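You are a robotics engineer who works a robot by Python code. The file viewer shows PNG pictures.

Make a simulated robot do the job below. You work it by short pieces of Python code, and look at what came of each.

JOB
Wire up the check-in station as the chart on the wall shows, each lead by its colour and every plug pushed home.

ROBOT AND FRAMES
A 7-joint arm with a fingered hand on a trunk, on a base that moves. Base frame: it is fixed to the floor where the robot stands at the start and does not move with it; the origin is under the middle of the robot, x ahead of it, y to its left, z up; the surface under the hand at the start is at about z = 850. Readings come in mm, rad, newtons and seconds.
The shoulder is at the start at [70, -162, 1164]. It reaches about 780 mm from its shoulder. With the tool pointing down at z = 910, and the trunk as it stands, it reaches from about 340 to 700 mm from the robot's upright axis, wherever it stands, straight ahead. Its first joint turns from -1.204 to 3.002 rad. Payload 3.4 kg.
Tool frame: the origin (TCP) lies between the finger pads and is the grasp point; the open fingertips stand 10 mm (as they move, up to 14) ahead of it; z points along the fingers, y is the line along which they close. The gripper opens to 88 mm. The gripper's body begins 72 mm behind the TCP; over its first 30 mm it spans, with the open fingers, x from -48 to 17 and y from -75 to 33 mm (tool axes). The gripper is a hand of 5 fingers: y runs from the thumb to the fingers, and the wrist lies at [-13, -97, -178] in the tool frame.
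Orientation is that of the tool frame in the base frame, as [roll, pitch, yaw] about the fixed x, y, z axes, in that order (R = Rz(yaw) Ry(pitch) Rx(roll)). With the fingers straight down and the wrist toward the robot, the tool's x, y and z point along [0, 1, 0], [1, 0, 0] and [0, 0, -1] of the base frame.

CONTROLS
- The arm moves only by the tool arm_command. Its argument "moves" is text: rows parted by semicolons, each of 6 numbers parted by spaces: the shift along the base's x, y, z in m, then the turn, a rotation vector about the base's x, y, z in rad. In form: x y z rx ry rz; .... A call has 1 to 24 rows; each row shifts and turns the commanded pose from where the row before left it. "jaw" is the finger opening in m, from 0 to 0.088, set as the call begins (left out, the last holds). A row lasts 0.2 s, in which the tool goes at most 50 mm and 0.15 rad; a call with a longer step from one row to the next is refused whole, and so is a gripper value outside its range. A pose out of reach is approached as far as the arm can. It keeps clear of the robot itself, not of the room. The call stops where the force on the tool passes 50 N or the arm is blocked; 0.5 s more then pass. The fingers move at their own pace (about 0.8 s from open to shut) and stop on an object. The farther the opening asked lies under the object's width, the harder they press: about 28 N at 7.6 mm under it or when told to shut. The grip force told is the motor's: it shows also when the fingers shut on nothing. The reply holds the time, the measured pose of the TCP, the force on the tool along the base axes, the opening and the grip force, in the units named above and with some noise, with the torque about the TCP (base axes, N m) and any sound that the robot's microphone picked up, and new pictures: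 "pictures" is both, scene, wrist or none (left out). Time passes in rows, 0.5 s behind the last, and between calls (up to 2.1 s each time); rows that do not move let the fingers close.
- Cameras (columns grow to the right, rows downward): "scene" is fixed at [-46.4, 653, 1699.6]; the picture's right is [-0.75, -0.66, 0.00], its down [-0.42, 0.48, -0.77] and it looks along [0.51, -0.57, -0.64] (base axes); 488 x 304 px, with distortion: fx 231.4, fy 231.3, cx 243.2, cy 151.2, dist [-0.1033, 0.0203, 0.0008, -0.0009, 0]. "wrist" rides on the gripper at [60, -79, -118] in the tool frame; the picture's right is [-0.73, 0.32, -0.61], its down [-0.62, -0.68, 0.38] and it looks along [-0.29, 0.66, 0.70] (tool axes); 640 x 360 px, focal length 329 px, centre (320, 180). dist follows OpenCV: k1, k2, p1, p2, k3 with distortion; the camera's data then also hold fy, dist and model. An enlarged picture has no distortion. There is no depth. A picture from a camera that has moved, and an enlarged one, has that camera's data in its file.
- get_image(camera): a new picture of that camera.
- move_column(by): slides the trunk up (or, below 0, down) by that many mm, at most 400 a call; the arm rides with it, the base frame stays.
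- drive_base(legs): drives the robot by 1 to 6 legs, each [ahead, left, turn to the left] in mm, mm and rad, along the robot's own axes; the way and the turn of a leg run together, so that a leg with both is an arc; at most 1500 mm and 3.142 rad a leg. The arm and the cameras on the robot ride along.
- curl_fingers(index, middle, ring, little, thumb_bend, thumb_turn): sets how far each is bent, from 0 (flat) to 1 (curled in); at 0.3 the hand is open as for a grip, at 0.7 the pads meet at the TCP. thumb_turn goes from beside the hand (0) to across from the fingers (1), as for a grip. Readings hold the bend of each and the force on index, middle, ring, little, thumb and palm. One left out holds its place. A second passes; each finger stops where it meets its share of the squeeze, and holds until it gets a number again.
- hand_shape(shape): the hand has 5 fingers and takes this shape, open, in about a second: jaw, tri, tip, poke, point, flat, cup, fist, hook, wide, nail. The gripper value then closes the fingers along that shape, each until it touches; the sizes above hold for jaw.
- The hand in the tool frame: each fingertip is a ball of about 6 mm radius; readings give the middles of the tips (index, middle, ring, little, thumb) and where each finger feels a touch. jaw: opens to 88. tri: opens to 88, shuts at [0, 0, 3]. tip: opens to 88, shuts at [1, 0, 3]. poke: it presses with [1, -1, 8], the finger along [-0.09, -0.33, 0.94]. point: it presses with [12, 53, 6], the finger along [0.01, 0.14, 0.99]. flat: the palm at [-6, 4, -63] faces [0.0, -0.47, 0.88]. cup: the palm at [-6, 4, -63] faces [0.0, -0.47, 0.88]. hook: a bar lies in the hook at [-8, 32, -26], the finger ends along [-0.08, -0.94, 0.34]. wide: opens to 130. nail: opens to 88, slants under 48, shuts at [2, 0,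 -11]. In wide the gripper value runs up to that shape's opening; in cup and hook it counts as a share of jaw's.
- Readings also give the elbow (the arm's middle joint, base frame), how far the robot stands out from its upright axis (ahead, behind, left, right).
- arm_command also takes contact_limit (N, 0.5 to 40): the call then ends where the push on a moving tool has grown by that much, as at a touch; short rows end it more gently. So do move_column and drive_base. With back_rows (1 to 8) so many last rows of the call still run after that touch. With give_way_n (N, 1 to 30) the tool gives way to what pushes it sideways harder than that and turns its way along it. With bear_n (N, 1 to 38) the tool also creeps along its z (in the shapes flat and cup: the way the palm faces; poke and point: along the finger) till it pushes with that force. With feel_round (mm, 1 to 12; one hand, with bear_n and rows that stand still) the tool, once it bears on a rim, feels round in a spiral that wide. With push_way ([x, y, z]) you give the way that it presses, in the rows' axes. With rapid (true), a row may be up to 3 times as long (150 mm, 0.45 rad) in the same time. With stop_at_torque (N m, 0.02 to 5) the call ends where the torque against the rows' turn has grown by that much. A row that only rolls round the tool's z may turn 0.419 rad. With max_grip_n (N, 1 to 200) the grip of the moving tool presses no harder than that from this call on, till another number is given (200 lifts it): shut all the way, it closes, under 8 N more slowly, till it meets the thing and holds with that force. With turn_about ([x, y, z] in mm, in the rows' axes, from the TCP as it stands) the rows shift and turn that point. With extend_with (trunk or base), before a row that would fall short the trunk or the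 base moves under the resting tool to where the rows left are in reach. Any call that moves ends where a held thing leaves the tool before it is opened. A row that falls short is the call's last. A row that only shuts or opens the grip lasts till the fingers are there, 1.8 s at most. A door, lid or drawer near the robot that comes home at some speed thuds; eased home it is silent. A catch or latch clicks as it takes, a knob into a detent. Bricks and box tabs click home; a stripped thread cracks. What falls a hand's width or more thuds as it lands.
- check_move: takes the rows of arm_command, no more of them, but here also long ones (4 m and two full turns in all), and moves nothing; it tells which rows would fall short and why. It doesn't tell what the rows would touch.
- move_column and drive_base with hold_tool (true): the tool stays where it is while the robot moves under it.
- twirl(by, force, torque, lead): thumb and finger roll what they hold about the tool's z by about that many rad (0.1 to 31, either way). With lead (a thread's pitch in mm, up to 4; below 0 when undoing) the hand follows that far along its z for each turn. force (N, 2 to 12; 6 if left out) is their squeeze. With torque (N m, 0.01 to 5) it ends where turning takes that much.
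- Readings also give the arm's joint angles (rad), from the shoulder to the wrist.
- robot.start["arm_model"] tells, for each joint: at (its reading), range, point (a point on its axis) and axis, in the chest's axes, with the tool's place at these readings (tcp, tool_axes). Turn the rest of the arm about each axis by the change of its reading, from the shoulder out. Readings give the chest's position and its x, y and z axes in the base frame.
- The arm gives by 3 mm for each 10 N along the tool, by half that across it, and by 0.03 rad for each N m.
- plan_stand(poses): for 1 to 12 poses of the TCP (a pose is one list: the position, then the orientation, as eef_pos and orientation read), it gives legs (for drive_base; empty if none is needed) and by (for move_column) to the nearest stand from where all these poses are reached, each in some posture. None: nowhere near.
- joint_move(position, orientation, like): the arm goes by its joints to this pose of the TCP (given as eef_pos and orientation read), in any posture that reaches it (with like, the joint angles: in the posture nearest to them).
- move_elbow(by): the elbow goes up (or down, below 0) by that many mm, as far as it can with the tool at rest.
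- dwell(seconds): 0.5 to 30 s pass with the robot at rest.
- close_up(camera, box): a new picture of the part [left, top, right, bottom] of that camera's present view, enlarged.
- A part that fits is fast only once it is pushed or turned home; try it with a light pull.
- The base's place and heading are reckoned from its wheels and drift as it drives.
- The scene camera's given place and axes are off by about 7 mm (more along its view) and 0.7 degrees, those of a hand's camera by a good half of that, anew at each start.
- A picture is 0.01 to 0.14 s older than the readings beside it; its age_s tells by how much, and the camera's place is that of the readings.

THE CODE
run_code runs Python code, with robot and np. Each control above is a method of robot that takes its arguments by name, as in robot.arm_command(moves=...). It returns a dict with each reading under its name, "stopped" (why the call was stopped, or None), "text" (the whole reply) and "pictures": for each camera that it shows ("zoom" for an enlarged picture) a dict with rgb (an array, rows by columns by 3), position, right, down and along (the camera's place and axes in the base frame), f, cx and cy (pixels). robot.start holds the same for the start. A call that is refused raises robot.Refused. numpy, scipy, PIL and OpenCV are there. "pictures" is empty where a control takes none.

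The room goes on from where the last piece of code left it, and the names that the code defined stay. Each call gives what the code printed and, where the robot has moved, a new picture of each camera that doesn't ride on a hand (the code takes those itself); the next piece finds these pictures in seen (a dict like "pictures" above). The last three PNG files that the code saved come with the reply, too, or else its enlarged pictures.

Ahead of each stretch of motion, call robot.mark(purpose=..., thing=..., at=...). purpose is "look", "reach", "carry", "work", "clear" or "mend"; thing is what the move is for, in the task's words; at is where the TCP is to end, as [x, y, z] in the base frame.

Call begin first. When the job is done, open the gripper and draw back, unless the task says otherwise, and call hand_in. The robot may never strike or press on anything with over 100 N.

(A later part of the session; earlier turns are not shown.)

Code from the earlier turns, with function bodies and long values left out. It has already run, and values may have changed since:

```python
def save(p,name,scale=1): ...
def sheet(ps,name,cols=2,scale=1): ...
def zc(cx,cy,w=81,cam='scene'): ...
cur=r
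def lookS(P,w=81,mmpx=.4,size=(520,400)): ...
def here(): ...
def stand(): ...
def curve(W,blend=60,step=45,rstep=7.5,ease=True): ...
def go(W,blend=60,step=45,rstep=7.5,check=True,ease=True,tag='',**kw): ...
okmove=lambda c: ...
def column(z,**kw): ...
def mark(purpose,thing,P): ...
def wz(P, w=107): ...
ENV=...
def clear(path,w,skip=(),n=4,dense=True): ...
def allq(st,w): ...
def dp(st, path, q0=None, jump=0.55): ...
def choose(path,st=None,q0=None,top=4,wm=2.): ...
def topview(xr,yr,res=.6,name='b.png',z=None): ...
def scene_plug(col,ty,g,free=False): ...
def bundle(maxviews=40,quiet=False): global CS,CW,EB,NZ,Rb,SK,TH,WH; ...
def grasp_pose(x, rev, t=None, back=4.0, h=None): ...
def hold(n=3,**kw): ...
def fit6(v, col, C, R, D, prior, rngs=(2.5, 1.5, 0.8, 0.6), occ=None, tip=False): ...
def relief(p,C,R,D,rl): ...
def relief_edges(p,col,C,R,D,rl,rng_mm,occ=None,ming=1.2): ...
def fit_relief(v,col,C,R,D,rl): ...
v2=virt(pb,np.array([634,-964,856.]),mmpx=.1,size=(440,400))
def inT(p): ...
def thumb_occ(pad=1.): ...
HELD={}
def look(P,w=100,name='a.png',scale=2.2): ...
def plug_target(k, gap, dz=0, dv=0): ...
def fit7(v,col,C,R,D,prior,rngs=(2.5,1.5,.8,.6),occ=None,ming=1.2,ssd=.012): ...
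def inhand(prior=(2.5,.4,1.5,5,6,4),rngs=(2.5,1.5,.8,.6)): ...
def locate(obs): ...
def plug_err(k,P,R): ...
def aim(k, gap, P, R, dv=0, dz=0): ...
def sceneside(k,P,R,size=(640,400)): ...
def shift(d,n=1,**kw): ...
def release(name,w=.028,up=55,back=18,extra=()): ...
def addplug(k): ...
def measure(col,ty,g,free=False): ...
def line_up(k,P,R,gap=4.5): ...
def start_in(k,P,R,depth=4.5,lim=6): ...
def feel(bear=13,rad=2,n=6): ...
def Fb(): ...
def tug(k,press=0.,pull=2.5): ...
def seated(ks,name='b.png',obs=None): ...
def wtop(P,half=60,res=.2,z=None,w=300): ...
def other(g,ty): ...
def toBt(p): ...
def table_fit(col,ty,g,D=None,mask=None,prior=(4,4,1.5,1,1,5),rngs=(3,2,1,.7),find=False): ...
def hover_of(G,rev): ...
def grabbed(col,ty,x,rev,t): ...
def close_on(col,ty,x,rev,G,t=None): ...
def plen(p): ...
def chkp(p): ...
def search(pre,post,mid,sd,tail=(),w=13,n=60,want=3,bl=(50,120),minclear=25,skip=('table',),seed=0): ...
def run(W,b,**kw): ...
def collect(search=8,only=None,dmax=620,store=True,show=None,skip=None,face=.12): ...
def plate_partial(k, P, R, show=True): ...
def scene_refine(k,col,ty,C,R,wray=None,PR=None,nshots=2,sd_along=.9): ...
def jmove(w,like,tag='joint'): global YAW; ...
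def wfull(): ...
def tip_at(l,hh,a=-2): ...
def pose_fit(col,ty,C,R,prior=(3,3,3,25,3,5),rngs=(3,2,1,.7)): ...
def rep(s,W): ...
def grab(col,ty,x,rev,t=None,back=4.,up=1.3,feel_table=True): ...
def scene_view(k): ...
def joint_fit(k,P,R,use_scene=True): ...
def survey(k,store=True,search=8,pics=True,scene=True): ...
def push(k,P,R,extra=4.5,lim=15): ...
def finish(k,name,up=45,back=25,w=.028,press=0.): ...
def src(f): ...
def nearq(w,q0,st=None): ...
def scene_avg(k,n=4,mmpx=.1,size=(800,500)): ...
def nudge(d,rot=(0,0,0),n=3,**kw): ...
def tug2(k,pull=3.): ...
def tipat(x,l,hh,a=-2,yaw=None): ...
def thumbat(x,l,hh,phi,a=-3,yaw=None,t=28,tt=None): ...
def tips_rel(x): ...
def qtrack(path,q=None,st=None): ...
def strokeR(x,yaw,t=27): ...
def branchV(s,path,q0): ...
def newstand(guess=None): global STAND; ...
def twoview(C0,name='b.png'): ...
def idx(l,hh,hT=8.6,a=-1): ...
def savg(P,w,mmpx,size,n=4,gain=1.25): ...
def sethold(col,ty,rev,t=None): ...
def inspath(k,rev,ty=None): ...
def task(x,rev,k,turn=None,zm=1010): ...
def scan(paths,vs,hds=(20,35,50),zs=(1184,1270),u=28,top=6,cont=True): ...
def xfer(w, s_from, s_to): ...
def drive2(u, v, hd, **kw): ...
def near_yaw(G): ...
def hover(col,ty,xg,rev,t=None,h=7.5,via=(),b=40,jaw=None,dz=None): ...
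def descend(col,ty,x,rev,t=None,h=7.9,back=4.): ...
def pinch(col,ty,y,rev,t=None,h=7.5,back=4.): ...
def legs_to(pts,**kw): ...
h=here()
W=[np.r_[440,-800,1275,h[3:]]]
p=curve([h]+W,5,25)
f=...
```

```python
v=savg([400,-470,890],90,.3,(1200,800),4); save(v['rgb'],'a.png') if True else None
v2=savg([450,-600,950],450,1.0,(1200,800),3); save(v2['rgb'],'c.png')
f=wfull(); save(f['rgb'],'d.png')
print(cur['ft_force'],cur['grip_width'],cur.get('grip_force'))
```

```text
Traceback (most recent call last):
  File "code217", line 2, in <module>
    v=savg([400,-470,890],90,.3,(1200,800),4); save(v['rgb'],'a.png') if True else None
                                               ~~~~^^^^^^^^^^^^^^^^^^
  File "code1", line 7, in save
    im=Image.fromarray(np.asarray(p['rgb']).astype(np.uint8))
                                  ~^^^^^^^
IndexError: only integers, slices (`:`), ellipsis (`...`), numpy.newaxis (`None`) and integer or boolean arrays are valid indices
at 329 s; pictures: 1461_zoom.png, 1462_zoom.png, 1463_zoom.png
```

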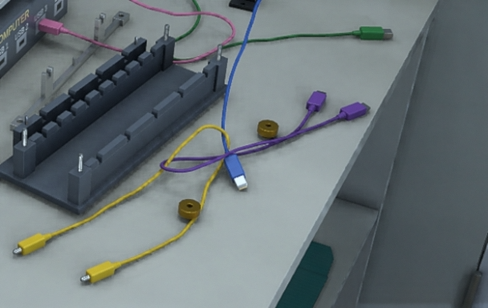

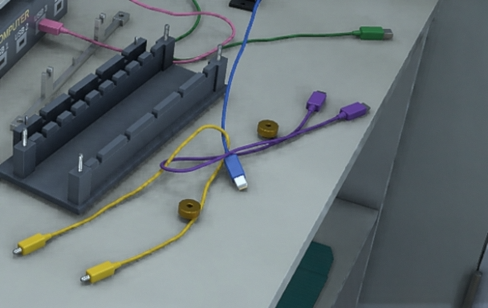

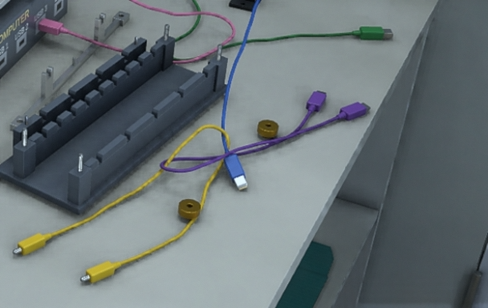

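```python
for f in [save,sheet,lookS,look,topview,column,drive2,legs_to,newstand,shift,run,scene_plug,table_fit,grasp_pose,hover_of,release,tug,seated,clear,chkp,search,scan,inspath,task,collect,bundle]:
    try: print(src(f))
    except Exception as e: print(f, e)
v=savg([400,-455,885],40,.12,(1100,800),5); save(v,'a.png')
v2=savg([450,-650,980],450,.9,(1200,800),3); save(v2,'c.png')
f=wfull(); save(f,'d.png')
print(cur['ft_force'],cur['grip_width'],cur.get('grip_force'))
```

```text
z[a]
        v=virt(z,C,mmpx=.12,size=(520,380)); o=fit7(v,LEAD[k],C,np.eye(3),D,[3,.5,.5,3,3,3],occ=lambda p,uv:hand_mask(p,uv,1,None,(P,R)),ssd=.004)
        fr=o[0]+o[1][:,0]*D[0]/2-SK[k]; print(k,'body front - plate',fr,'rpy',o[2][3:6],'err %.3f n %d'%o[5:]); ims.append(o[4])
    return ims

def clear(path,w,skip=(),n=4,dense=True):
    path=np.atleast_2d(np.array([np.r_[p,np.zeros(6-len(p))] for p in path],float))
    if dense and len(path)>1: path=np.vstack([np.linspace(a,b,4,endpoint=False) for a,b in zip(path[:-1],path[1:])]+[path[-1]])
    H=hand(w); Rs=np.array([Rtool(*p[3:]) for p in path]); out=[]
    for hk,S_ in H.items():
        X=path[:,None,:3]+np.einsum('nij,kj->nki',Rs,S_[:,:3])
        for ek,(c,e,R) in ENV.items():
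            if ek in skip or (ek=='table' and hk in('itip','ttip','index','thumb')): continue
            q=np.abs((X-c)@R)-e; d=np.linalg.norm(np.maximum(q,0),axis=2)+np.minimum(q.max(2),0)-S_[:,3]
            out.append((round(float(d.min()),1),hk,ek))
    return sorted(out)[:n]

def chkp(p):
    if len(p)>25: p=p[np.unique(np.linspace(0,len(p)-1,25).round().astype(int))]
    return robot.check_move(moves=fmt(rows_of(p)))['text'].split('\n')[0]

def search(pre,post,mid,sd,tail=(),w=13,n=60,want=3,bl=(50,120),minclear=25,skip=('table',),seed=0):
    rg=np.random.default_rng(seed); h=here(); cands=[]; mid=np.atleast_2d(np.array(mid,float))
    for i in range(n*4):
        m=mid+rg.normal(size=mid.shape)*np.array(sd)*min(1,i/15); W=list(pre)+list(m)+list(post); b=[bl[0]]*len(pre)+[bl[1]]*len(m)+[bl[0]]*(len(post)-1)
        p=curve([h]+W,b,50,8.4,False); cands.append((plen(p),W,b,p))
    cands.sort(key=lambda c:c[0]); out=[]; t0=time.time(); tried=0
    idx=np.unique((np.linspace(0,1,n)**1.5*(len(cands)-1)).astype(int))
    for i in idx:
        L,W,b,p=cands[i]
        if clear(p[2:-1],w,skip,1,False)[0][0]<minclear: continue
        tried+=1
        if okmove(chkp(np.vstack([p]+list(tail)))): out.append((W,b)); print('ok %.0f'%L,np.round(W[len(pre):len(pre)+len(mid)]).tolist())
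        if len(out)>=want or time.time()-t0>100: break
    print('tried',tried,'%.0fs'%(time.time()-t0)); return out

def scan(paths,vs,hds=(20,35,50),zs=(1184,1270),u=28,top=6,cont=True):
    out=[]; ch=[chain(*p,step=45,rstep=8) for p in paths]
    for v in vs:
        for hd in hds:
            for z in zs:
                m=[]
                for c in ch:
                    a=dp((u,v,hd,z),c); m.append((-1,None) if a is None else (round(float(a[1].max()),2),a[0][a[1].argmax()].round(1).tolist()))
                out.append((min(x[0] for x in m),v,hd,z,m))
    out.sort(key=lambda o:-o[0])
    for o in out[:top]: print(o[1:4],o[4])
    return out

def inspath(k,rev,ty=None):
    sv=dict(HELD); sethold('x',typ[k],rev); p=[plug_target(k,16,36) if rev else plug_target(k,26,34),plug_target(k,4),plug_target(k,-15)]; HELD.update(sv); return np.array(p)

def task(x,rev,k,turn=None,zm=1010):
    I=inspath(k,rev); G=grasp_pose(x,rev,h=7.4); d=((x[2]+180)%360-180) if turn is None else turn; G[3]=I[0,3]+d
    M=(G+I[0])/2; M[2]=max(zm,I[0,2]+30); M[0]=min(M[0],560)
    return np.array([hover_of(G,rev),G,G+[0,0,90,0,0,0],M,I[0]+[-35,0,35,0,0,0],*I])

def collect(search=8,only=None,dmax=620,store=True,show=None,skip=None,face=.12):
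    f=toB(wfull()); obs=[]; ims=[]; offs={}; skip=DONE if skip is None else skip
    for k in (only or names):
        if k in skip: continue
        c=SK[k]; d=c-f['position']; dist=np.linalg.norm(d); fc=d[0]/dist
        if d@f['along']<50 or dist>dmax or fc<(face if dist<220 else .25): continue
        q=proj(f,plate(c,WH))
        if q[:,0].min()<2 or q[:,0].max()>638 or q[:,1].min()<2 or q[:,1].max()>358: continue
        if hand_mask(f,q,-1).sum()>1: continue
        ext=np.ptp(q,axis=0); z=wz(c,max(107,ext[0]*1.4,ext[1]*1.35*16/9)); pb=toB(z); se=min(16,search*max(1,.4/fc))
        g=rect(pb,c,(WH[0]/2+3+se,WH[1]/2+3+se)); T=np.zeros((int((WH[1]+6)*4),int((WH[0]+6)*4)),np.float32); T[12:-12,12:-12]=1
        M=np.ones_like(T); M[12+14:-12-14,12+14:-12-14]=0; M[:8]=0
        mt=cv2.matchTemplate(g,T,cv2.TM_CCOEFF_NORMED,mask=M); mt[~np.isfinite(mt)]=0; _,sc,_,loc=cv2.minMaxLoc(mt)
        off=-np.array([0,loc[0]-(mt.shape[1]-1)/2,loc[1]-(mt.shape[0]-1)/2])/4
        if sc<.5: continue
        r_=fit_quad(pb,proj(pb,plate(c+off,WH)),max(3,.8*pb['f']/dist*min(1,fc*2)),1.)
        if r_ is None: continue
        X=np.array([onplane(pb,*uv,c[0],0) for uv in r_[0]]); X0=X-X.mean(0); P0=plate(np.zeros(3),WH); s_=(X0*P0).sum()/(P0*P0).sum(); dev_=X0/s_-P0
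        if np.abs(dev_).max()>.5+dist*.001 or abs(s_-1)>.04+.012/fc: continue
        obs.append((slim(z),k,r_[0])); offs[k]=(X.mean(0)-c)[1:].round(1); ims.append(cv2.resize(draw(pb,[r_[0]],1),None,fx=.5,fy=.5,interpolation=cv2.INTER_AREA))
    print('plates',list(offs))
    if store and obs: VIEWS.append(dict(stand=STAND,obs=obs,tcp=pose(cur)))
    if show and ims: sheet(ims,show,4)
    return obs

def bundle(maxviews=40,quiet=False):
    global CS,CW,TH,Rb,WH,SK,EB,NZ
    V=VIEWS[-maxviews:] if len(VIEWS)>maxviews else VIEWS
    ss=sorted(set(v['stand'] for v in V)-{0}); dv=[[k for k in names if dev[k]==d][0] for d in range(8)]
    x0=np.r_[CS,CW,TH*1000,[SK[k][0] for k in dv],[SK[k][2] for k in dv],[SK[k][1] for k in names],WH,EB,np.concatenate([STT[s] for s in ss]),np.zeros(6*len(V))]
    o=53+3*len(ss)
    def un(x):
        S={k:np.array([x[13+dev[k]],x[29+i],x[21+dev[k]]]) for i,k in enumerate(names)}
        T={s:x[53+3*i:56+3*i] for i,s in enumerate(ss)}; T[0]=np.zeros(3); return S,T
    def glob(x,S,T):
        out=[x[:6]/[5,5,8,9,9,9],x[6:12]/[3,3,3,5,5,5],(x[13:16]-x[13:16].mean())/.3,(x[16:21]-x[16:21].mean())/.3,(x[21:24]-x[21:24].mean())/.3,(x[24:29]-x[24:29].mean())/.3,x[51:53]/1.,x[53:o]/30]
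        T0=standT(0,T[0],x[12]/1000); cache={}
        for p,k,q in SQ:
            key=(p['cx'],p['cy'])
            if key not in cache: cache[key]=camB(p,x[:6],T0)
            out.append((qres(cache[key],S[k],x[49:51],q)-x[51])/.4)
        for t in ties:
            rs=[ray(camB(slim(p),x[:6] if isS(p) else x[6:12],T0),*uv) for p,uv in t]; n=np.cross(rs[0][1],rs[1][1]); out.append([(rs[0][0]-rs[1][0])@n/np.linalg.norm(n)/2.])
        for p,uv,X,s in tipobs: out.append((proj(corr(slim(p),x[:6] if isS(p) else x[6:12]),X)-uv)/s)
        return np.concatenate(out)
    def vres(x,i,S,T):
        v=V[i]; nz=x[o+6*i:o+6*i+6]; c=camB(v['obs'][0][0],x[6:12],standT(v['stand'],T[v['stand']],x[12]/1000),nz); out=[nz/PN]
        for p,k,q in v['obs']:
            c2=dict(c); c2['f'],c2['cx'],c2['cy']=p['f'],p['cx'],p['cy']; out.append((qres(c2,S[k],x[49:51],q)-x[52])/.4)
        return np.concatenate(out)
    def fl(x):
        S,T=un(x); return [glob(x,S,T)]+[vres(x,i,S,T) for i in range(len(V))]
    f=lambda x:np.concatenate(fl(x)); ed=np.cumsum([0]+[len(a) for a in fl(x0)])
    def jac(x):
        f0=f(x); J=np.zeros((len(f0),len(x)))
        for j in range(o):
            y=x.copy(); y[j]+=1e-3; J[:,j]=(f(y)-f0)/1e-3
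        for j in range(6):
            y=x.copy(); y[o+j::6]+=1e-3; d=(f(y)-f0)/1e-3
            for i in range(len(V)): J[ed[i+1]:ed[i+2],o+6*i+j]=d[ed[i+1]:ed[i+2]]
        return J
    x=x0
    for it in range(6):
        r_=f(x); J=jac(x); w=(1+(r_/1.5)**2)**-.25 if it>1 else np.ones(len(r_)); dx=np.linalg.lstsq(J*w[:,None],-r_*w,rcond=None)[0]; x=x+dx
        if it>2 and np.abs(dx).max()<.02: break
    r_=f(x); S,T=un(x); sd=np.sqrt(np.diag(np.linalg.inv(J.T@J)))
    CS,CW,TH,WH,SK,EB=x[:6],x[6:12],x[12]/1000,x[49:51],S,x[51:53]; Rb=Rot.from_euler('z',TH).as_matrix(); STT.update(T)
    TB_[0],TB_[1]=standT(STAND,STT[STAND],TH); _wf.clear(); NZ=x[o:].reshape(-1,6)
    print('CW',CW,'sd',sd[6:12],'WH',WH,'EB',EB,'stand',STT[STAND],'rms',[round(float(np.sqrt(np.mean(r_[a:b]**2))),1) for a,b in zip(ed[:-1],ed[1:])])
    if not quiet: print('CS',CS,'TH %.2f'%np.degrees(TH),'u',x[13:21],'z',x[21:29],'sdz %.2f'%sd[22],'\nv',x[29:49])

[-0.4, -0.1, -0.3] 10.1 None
at 332 s; pictures: a.png, c.png, d.png
```

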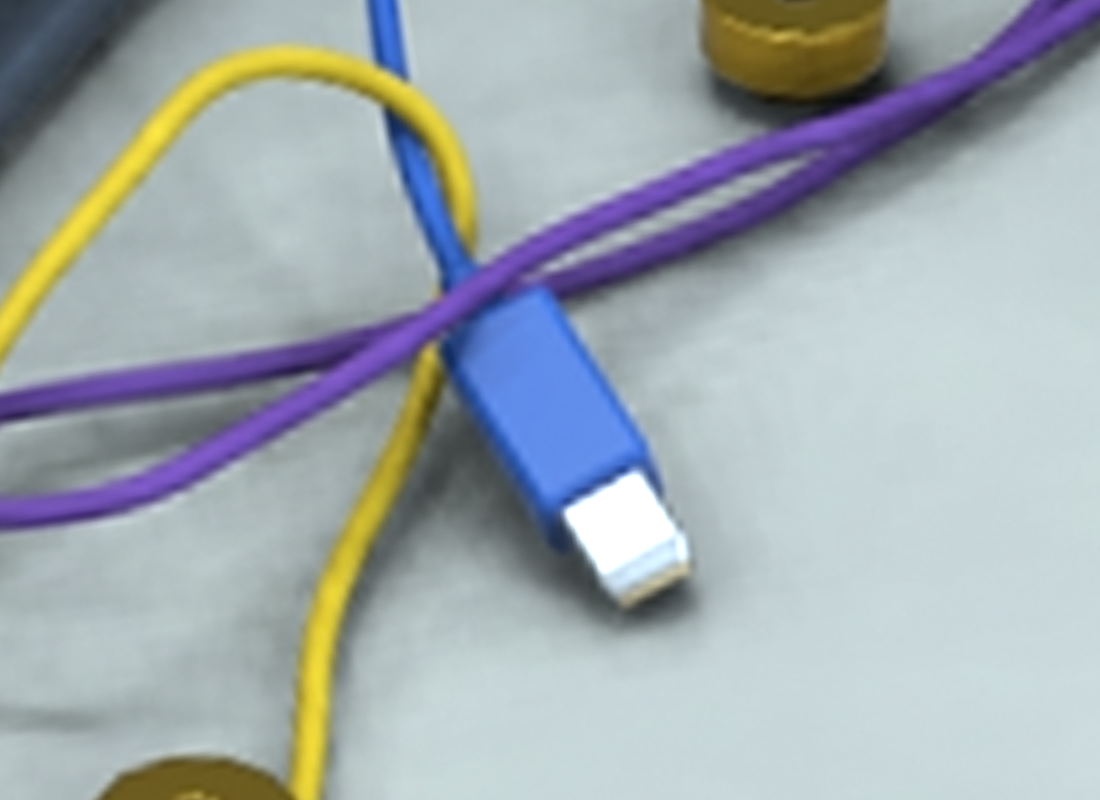

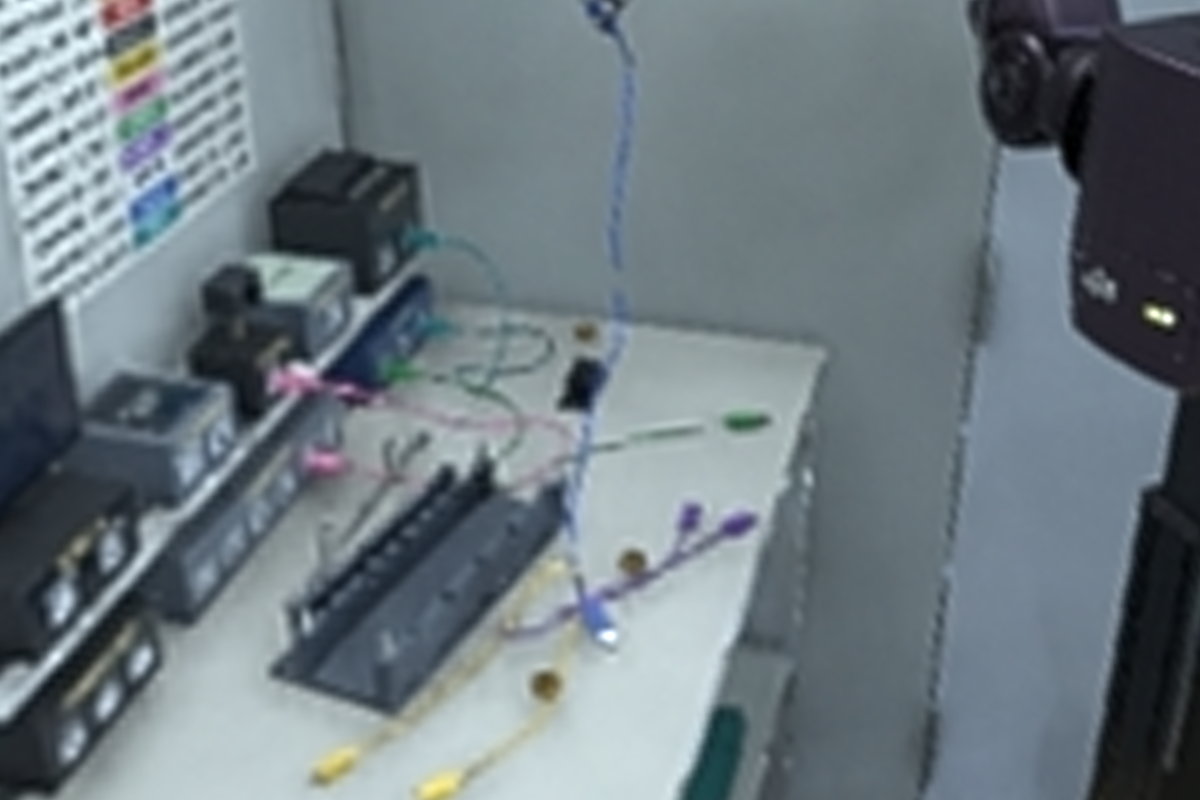

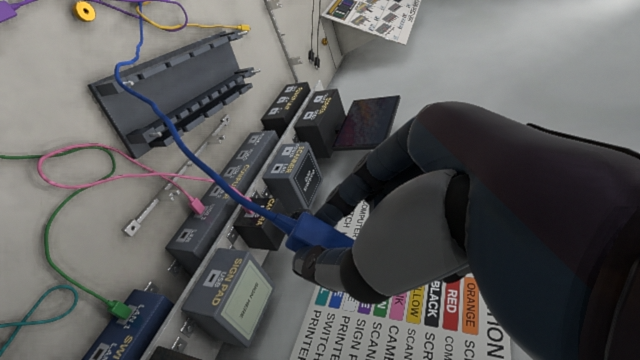

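```python
import inspect
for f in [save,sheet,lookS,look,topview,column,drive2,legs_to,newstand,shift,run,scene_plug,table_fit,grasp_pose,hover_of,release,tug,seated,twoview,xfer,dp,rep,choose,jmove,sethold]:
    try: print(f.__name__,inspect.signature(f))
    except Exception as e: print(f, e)
z=zc(150,40,260,'wrist'); save(z,'a.png')
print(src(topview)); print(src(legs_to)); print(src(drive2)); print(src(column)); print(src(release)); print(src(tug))
```

```text
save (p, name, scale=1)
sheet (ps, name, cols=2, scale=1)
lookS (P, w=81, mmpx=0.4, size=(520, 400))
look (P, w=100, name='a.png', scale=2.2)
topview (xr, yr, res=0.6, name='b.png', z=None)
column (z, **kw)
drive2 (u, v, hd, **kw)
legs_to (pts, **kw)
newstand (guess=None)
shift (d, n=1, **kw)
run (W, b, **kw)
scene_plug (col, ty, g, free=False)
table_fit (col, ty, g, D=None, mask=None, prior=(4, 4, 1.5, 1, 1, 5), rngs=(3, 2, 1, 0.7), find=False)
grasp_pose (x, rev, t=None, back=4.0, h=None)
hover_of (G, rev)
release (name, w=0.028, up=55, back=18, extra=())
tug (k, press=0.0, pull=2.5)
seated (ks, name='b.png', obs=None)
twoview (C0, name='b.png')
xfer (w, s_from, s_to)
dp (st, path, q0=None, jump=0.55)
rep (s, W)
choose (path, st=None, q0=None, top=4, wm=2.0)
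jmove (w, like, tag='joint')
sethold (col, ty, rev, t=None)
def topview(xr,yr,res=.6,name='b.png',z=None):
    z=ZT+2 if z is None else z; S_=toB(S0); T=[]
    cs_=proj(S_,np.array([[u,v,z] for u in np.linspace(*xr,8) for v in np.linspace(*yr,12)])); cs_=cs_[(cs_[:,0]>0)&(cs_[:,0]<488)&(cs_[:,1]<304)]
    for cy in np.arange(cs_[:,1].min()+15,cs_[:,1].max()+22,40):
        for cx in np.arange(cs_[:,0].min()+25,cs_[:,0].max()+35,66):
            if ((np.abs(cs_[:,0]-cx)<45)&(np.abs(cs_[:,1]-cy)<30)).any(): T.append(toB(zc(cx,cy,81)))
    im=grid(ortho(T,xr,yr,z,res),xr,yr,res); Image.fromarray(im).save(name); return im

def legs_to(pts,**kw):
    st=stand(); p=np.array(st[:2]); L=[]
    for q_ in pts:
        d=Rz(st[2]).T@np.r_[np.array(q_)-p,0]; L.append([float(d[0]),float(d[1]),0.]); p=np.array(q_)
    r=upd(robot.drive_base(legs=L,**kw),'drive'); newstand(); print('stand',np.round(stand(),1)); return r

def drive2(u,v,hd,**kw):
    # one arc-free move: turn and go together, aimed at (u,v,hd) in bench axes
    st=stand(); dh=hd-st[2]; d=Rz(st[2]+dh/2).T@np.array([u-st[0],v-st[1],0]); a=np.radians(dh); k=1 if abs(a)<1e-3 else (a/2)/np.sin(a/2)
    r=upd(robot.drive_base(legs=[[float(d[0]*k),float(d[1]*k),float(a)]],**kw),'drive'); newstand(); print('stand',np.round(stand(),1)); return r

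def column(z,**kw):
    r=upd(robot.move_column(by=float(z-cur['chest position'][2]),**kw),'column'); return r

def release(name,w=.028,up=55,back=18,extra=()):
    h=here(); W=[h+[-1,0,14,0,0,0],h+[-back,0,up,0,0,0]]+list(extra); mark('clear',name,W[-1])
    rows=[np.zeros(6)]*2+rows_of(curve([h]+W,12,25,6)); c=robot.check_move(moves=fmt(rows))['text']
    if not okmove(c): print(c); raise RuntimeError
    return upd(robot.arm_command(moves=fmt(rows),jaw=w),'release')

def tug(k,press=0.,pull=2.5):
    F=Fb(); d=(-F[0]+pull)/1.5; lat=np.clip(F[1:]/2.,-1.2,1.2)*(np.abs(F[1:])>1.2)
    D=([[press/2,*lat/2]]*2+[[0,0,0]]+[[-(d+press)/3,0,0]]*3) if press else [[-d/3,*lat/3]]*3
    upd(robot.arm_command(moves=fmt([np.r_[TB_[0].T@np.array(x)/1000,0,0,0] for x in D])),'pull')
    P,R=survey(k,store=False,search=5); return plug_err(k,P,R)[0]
at 332 s; pictures: a.png
```

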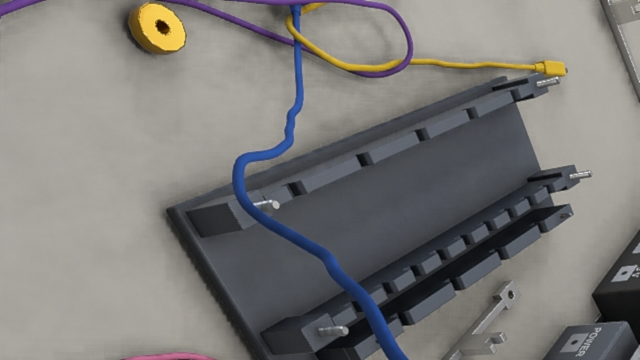

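```python
mark('carry','blue plug',here()+[0,0,60,0,0,0])
column(1363)
v=savg([400,-470,895],70,.22,(1200,800),3); save(v,'a.png')
z=zc(150,60,260,'wrist'); save(z,'c.png')
```

```text
column t=334 [ 494.6 -845.9 1335.3  178.5  -32.1    0.2] F [0.7 0.4 0. ] w 13.2 gf 8.6 q [ 0.12  2.53 -1.33  1.54  0.64  1.13  0.44]  touch: [[1.2, 7.8, 3.2], -, -, -, [1.2, -8.7, 2.6]]
at 335 s; pictures: scene, a.png, c.png
```

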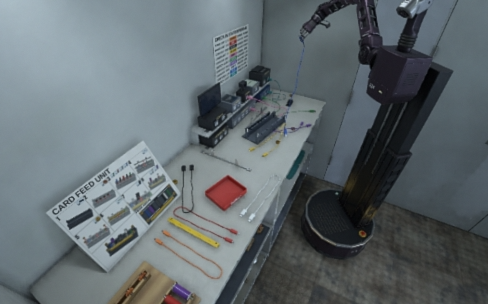

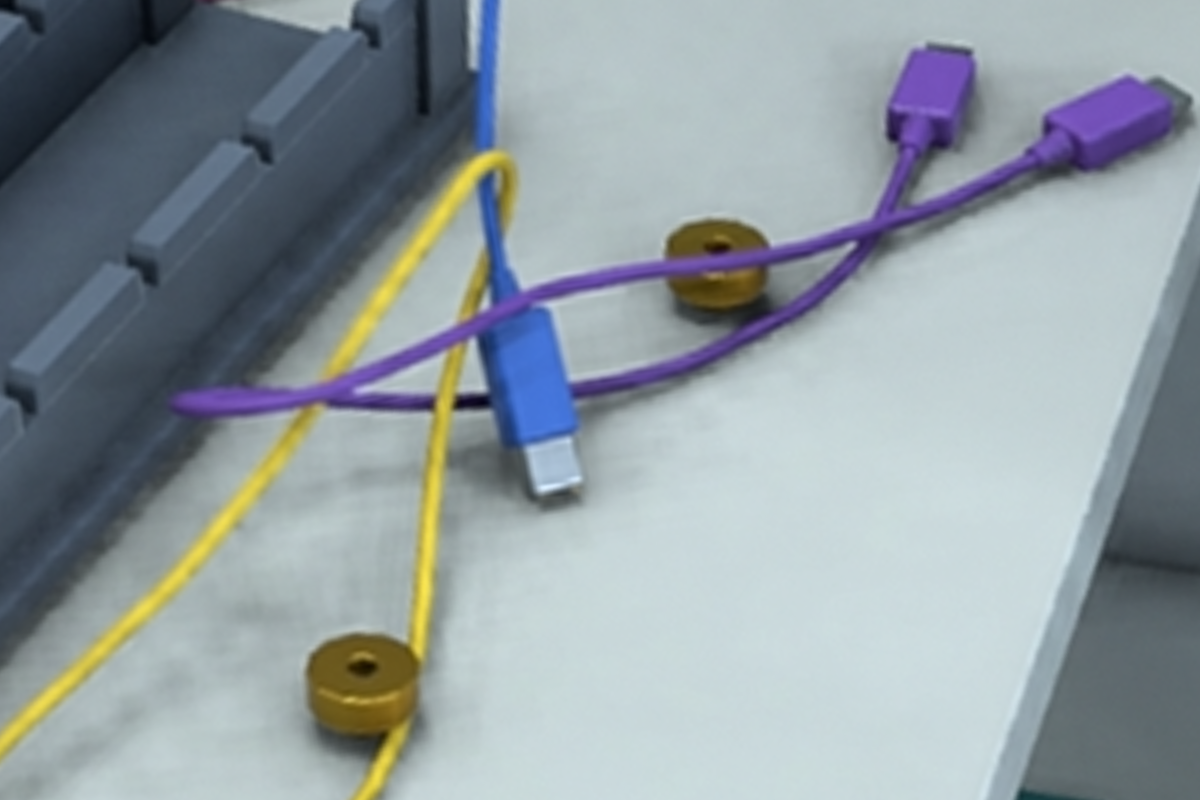

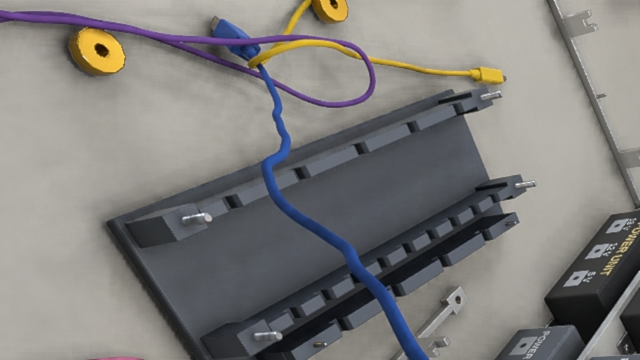

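```python
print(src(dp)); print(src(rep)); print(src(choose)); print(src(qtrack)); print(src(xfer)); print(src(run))
print({k:(np.round(v[0]),np.round(v[1])) for k,v in ENV.items()})
print(plug_target('L2',16,36), plug_target('L2',4), HELD)
```

```text
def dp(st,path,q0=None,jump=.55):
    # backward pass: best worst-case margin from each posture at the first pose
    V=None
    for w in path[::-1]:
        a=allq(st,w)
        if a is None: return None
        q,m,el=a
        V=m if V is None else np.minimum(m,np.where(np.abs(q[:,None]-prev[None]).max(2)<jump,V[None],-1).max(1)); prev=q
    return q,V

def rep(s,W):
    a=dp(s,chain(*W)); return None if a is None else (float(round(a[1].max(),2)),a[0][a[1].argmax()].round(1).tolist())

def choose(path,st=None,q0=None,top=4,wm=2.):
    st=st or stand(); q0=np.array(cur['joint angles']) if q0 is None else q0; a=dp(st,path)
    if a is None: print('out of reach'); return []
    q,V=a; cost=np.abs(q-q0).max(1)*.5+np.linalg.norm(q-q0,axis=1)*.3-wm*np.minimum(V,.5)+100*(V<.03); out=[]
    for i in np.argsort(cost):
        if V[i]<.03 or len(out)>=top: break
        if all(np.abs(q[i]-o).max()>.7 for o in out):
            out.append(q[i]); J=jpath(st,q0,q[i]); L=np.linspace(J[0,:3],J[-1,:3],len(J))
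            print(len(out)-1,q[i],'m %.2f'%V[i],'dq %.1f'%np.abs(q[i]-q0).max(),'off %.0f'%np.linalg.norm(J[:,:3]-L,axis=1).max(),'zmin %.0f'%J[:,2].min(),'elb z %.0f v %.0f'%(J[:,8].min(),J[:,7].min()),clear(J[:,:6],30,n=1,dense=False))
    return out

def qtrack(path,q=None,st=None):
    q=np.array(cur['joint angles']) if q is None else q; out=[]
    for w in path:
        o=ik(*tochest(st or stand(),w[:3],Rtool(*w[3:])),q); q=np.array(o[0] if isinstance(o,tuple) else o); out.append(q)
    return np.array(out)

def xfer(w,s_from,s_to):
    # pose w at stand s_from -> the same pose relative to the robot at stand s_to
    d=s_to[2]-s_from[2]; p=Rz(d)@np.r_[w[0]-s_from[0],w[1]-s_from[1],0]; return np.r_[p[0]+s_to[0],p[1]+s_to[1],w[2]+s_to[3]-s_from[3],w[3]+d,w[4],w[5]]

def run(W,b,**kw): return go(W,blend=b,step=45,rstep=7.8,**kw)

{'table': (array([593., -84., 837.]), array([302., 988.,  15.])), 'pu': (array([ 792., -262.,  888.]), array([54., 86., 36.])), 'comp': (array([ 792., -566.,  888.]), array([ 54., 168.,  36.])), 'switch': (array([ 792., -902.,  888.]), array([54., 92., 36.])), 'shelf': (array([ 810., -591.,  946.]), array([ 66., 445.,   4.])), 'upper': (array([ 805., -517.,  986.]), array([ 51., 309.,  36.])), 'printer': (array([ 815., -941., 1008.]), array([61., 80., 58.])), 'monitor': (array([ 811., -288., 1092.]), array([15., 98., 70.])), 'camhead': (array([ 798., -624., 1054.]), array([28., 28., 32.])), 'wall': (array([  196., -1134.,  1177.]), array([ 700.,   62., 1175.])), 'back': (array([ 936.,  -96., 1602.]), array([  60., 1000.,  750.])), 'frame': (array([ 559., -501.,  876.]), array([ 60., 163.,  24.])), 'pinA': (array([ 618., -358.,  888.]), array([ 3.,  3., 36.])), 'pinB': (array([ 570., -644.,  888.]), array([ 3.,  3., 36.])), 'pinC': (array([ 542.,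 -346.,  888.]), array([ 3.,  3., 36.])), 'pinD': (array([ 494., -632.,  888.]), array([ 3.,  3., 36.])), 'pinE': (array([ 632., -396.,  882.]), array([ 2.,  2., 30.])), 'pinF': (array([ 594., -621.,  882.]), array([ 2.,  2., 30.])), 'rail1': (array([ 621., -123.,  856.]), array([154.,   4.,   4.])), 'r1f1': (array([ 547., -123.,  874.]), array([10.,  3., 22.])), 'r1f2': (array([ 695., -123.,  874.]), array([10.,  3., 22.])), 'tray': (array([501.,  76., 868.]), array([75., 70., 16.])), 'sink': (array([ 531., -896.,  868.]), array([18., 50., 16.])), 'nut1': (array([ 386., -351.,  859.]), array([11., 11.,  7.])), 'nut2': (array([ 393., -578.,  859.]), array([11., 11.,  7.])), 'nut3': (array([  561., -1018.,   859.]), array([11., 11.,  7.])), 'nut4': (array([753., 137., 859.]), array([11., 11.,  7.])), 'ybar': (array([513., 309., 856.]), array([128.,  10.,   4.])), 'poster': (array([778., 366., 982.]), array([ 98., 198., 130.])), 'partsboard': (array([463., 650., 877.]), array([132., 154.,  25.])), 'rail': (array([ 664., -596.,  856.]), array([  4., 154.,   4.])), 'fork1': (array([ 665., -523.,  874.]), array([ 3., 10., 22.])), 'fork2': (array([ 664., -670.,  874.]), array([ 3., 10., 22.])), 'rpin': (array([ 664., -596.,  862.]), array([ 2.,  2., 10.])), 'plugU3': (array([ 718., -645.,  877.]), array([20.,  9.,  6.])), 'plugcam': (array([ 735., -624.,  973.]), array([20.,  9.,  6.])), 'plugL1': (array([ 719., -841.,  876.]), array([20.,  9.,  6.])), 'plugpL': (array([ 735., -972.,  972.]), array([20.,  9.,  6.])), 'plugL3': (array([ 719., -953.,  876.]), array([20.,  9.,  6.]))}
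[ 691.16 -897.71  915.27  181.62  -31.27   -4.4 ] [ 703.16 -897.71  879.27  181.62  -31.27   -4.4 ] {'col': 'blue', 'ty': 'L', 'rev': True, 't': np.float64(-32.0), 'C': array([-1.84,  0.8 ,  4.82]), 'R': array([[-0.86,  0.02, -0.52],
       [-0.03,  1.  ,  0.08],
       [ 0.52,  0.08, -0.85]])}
at 335 s; pictures: none, as the robot has not moved
```

```python
a=savg([690,-900,880],80,.3,(900,600),3); b=zc(70,310,200,'wrist'); sheet([a,b],'a.png',2)
I=np.array([plug_target('L2',16,36)+[-45,0,90,0,0,0],plug_target('L2',16,36),plug_target('L2',4),plug_target('L2',-16)])
for s in [(28,-710,42,1300),(28,-680,42,1300),(28,-650,42,1300),(28,-620,42,1300),(28,-650,35,1300),(28,-620,30,1300),(28,-590,25,1300),(28,-650,35,1250),(28,-680,40,1250),(28,-710,42,1250),(28,-710,42,1200)]:
    print(s,rep(s,I))
print(cur['joint angles'])
```

```text
(28, -710, 42, 1300) None
(28, -680, 42, 1300) None
(28, -650, 42, 1300) None
(28, -620, 42, 1300) None
(28, -650, 35, 1300) None
(28, -620, 30, 1300) None
(28, -590, 25, 1300) None
(28, -650, 35, 1250) None
(28, -680, 40, 1250) (0.35, [-0.5, 2.1, -1.0, 1.4, 1.1, 1.0, -0.0])
(28, -710, 42, 1250) (0.0, [2.1, 0.8, 2.1, 1.5, 1.6, 1.4, -0.2])
(28, -710, 42, 1200) (0.05, [2.4, 0.8, 2.0, 1.6, 1.4, 1.3, -0.1])
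[0.119, 2.532, -1.328, 1.538, 0.635, 1.134, 0.443]
at 335 s; pictures: a.png
```

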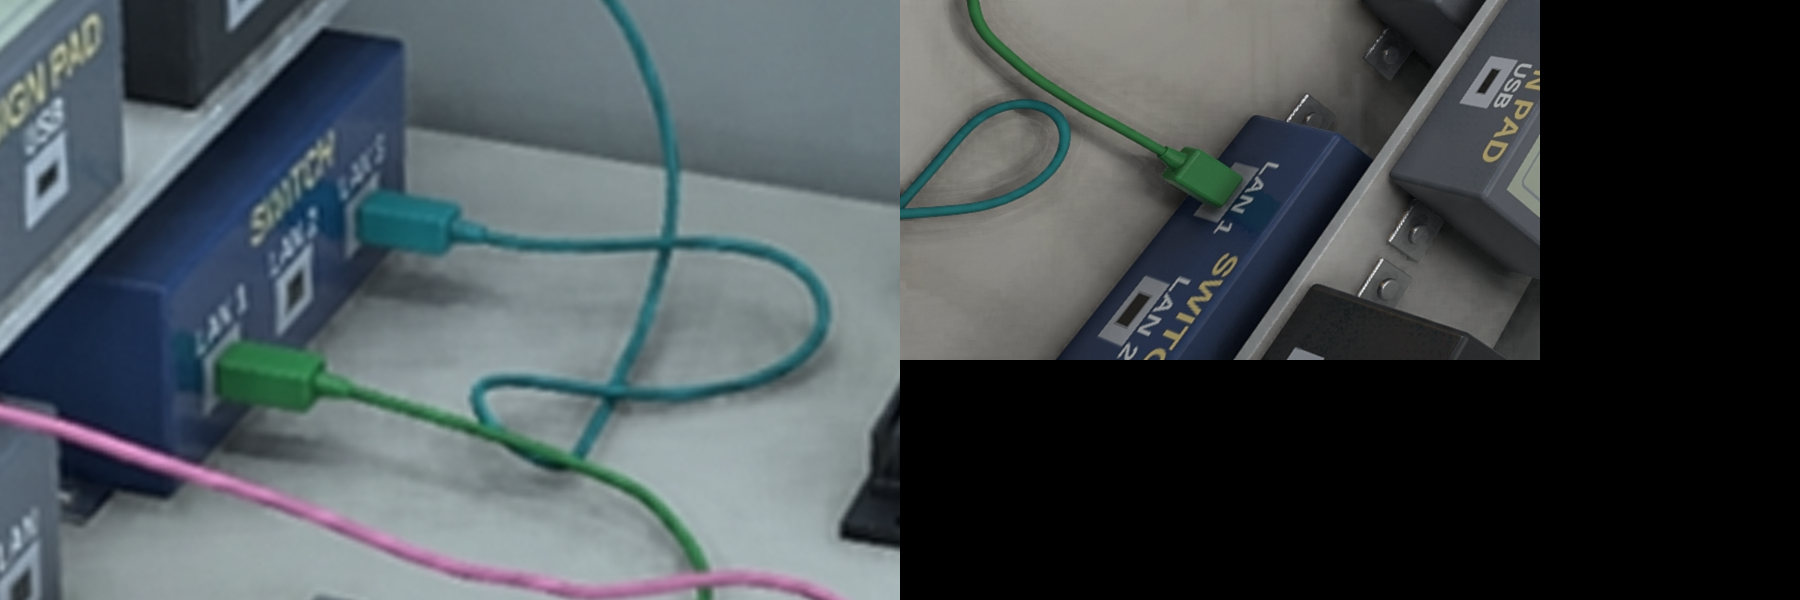

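```python
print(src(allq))
for s in [(28,-710,42,1300),(28,-680,40,1250),(28,-700,40,1270),(28,-680,40,1220),(28,-720,45,1250),(28,-740,45,1280)]:
    out=[]
    for w in I:
        a=allq(s,w); out.append(None if a is None else (round(float(a[1].max()),2),a[0][a[1].argmax()].round(1).tolist()))
    print(s,out)
```

```text
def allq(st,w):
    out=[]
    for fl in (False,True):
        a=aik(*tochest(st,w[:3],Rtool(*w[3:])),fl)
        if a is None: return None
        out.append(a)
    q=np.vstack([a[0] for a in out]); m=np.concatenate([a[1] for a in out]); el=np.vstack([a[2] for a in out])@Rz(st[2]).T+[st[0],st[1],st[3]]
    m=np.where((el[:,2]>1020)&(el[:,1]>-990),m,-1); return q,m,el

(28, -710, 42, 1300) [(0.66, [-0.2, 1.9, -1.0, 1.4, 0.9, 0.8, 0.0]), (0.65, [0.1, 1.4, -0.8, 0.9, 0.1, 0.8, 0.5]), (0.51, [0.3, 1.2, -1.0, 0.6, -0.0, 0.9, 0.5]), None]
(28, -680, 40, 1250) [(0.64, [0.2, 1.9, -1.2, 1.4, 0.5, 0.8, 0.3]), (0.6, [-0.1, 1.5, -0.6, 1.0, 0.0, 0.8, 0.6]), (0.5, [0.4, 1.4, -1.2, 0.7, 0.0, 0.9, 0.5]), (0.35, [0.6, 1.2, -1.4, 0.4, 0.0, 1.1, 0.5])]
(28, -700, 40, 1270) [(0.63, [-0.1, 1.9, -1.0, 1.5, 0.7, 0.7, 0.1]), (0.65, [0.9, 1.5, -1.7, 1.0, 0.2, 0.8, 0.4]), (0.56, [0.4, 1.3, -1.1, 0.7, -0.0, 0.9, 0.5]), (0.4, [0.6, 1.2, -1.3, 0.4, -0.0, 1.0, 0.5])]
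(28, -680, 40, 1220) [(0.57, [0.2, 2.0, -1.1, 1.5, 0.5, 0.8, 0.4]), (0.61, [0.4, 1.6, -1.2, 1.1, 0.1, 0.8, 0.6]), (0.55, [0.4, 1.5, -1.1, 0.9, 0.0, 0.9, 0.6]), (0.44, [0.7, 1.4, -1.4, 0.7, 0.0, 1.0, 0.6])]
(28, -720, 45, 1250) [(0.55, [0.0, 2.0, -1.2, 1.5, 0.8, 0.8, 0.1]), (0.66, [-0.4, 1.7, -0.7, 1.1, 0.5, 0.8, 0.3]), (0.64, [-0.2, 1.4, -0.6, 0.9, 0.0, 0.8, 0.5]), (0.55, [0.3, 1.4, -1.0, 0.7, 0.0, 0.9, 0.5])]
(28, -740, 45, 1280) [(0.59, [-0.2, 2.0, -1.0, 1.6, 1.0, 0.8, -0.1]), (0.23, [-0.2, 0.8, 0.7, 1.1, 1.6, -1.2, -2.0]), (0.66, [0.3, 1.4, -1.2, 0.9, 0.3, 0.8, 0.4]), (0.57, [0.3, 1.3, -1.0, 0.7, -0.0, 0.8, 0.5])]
at 335 s; pictures: none, as the robot has not moved
```

```python
S1=(28,-720,45,1250); st=stand(); s0=(st[0],st[1],st[2],1250)
W1=np.r_[628,-905,1035,181.6,-31.3,-4.4]; W0=xfer(W1,S1,s0); print(W0, clear([W1],13,n=3))
mark('carry','blue plug',plug_target('L2',4))
column(1250)
print(chkp(curve([here(),W0],40,45,7.8)))
v=savg([400,-470,880],70,.22,(1200,800),3); save(v,'a.png')
```

```text
[ 516.28 -800.84 1035.    177.2   -31.3    -4.4 ] [(8.9, 'wrist', 'wall'), (45.7, 'cam', 'wall'), (82.4, 'palm', 'wall')]
column t=337 [ 493.4 -845.  1223.   178.5  -31.9    0.3] F [-0.6  0.6  0.2] w 13.2 gf 8.0 q [ 0.12  2.53 -1.33  1.54  0.64  1.13  0.44]  touch: [[0.3, 7.7, 2.9], -, -, -, [-0.6, -8.3, 2.3]]
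every row is in reach
at 337 s; pictures: scene, a.png
```

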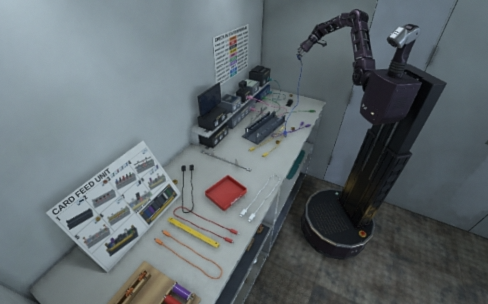

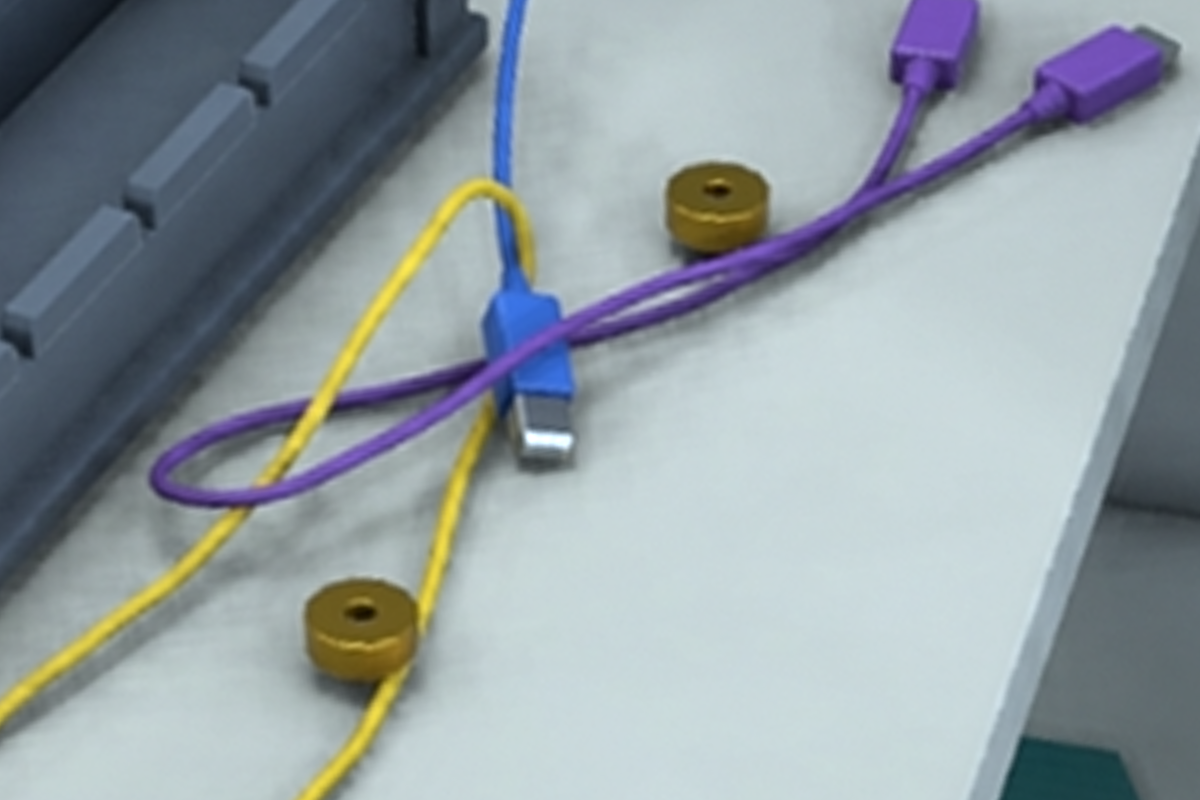

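```python
h=here(); print(h)
for d in [(-27,140,65,0,0),(-40,200,65,0,0),(-54,285,65,0,0),(-54,285,65,0,15),(-54,285,65,15,0),(-54,285,120,0,0),(-40,250,120,15,10),(-40,250,150,15,20)]:
    w=h+np.r_[d,0]; p=curve([h,w],40,45,7.8); c=chkp(p); print(d,c[:140], qtrack(p)[-1].round(2))
z=zc(150,60,260,'wrist'); save(z,'c.png')
```

```text
[ 493.37 -844.97 1223.    178.55  -31.86    0.32]
(-27, 140, 65, 0, 0) every row is in reach [ 0.54  2.57 -0.78  1.89 -0.12  0.78  1.37]
(-40, 200, 65, 0, 0) every row is in reach [ 0.5   2.57 -0.61  2.03 -0.23  0.64  1.61]
(-54, 285, 65, 0, 0) every row is in reach [ 0.35  2.57 -0.34  2.13 -0.41  0.48  1.99]
(-54, 285, 65, 0, 15) every row is in reach [ 0.22  2.57 -0.32  1.93 -0.14  0.75  1.88]
(-54, 285, 65, 15, 0) every row is in reach [ 0.31  2.57 -0.41  2.03  0.01  0.65  1.37]
(-54, 285, 120, 0, 0) every row is in reach [ 0.37  2.57 -0.23  1.98 -0.41  0.68  2.05]
(-40, 250, 120, 15, 10) every row is in reach [ 0.23  2.57 -0.38  1.67  0.01  1.09  1.48]
(-40, 250, 150, 15, 20) every row is in reach [ 0.09  2.57 -0.29  1.41  0.04  1.38  1.6 ]
at 337 s; pictures: scene, c.png
```

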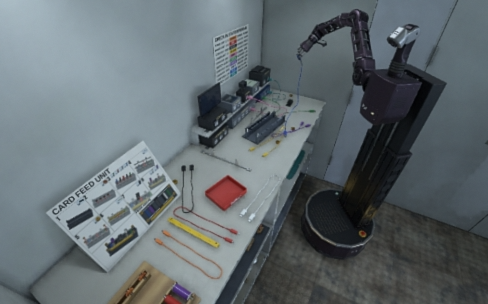

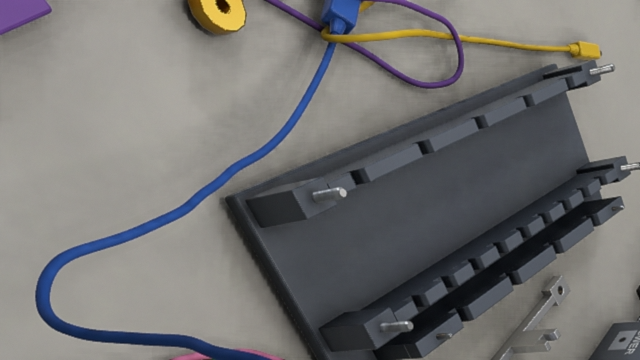

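```python
h=here(); Wp=[np.r_[472,-730,1325,182,-28,0],np.r_[445,-560,1400,186,-24,0],np.r_[440,-540,1465,186,-24,0]]
p=curve([h]+Wp,80,35,7.8); c=chkp(p); print(c, qtrack(p)[-1].round(2))
if okmove(c):
    mark('carry','blue lead out of the other leads',Wp[-1]); go(Wp,blend=80,step=35,tag='lift')
    v=savg([400,-470,890],70,.22,(1200,800),3); save(v,'a.png'); look(np.array([405,-480,880]),200,'c.png',1)
```

```text
every row is in reach [ 0.12  2.57  0.1   1.33 -0.24  1.29  2.  ]
lift t=341 [ 442.3 -541.  1465.2  186.2  -24.2   -0.2] F [-0.7 -0.2 -0.6] w 11.1 gf 8.1 q [ 0.08  2.48  0.27  1.31 -0.39  1.33  2.11]  touch: [[-0.1, 7.0, 2.9], -, -, -, [0.0, -7.6, 3.2]]
at 341 s; pictures: scene, a.png, c.png
```

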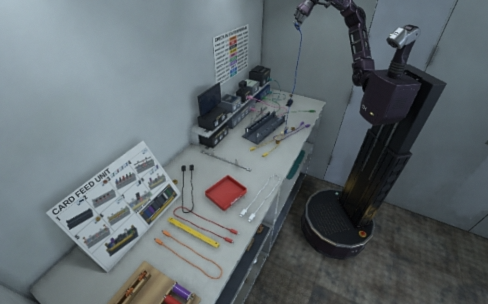

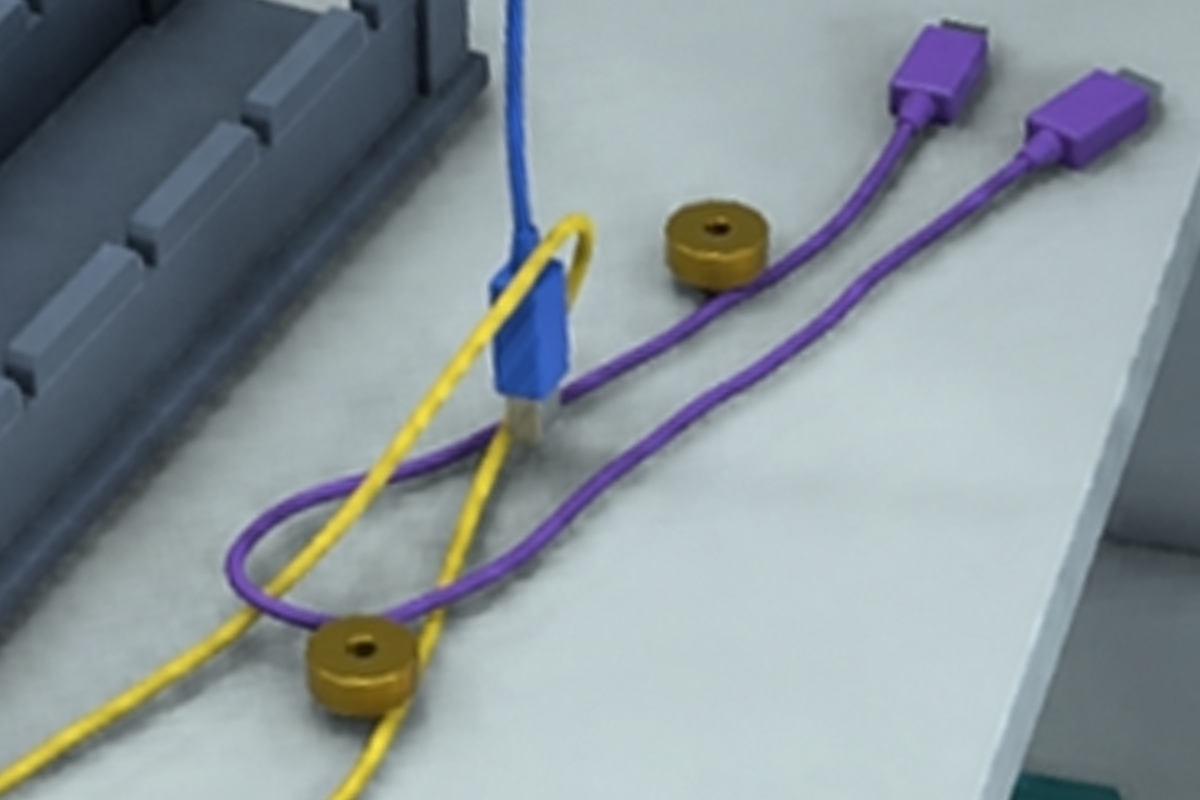

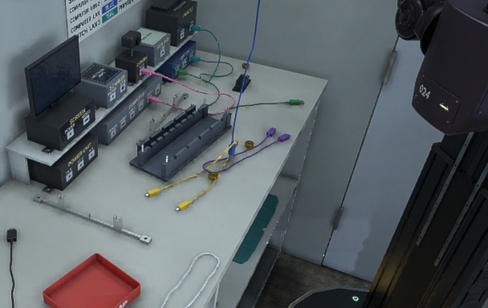

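```python
v=savg([405,-470,885],30,.1,(700,700),5); z=wz(np.array([405,-470,880]),120); sheet([v,z],'c.png',2)
h=here(); Wp=[np.r_[450,-600,1405,185,-25,0],np.r_[478,-750,1305,181,-29,0],np.r_[500,-830,1215,178.5,-31.5,0]]
p=curve([h]+Wp,80,35,7.8); c=chkp(p); print(c, qtrack(p)[-1].round(2))
if okmove(c):
    mark('carry','blue plug',plug_target('L2',4)); go(Wp,blend=80,step=35,tag='down')
    v=savg([400,-470,880],70,.22,(1200,800),3); save(v,'a.png'); z=zc(170,50,260,'wrist'); save(z,'d.png')
```

```text
every row is in reach [ 1.26  2.15 -1.08  1.56 -0.83  1.21  1.54]
down t=345 [ 497.7 -829.1 1213.6  178.2  -31.3    0.3] F [ 0.5 -0.4 -0.4] w 13.3 gf 8.2 q [ 1.17  2.19 -1.06  1.59 -0.76  1.14  1.52]  touch: [[0.6, 8.2, 2.9], -, -, -, [-0.2, -7.5, 1.8]]
at 345 s; pictures: scene, c.png, a.png, d.png
```

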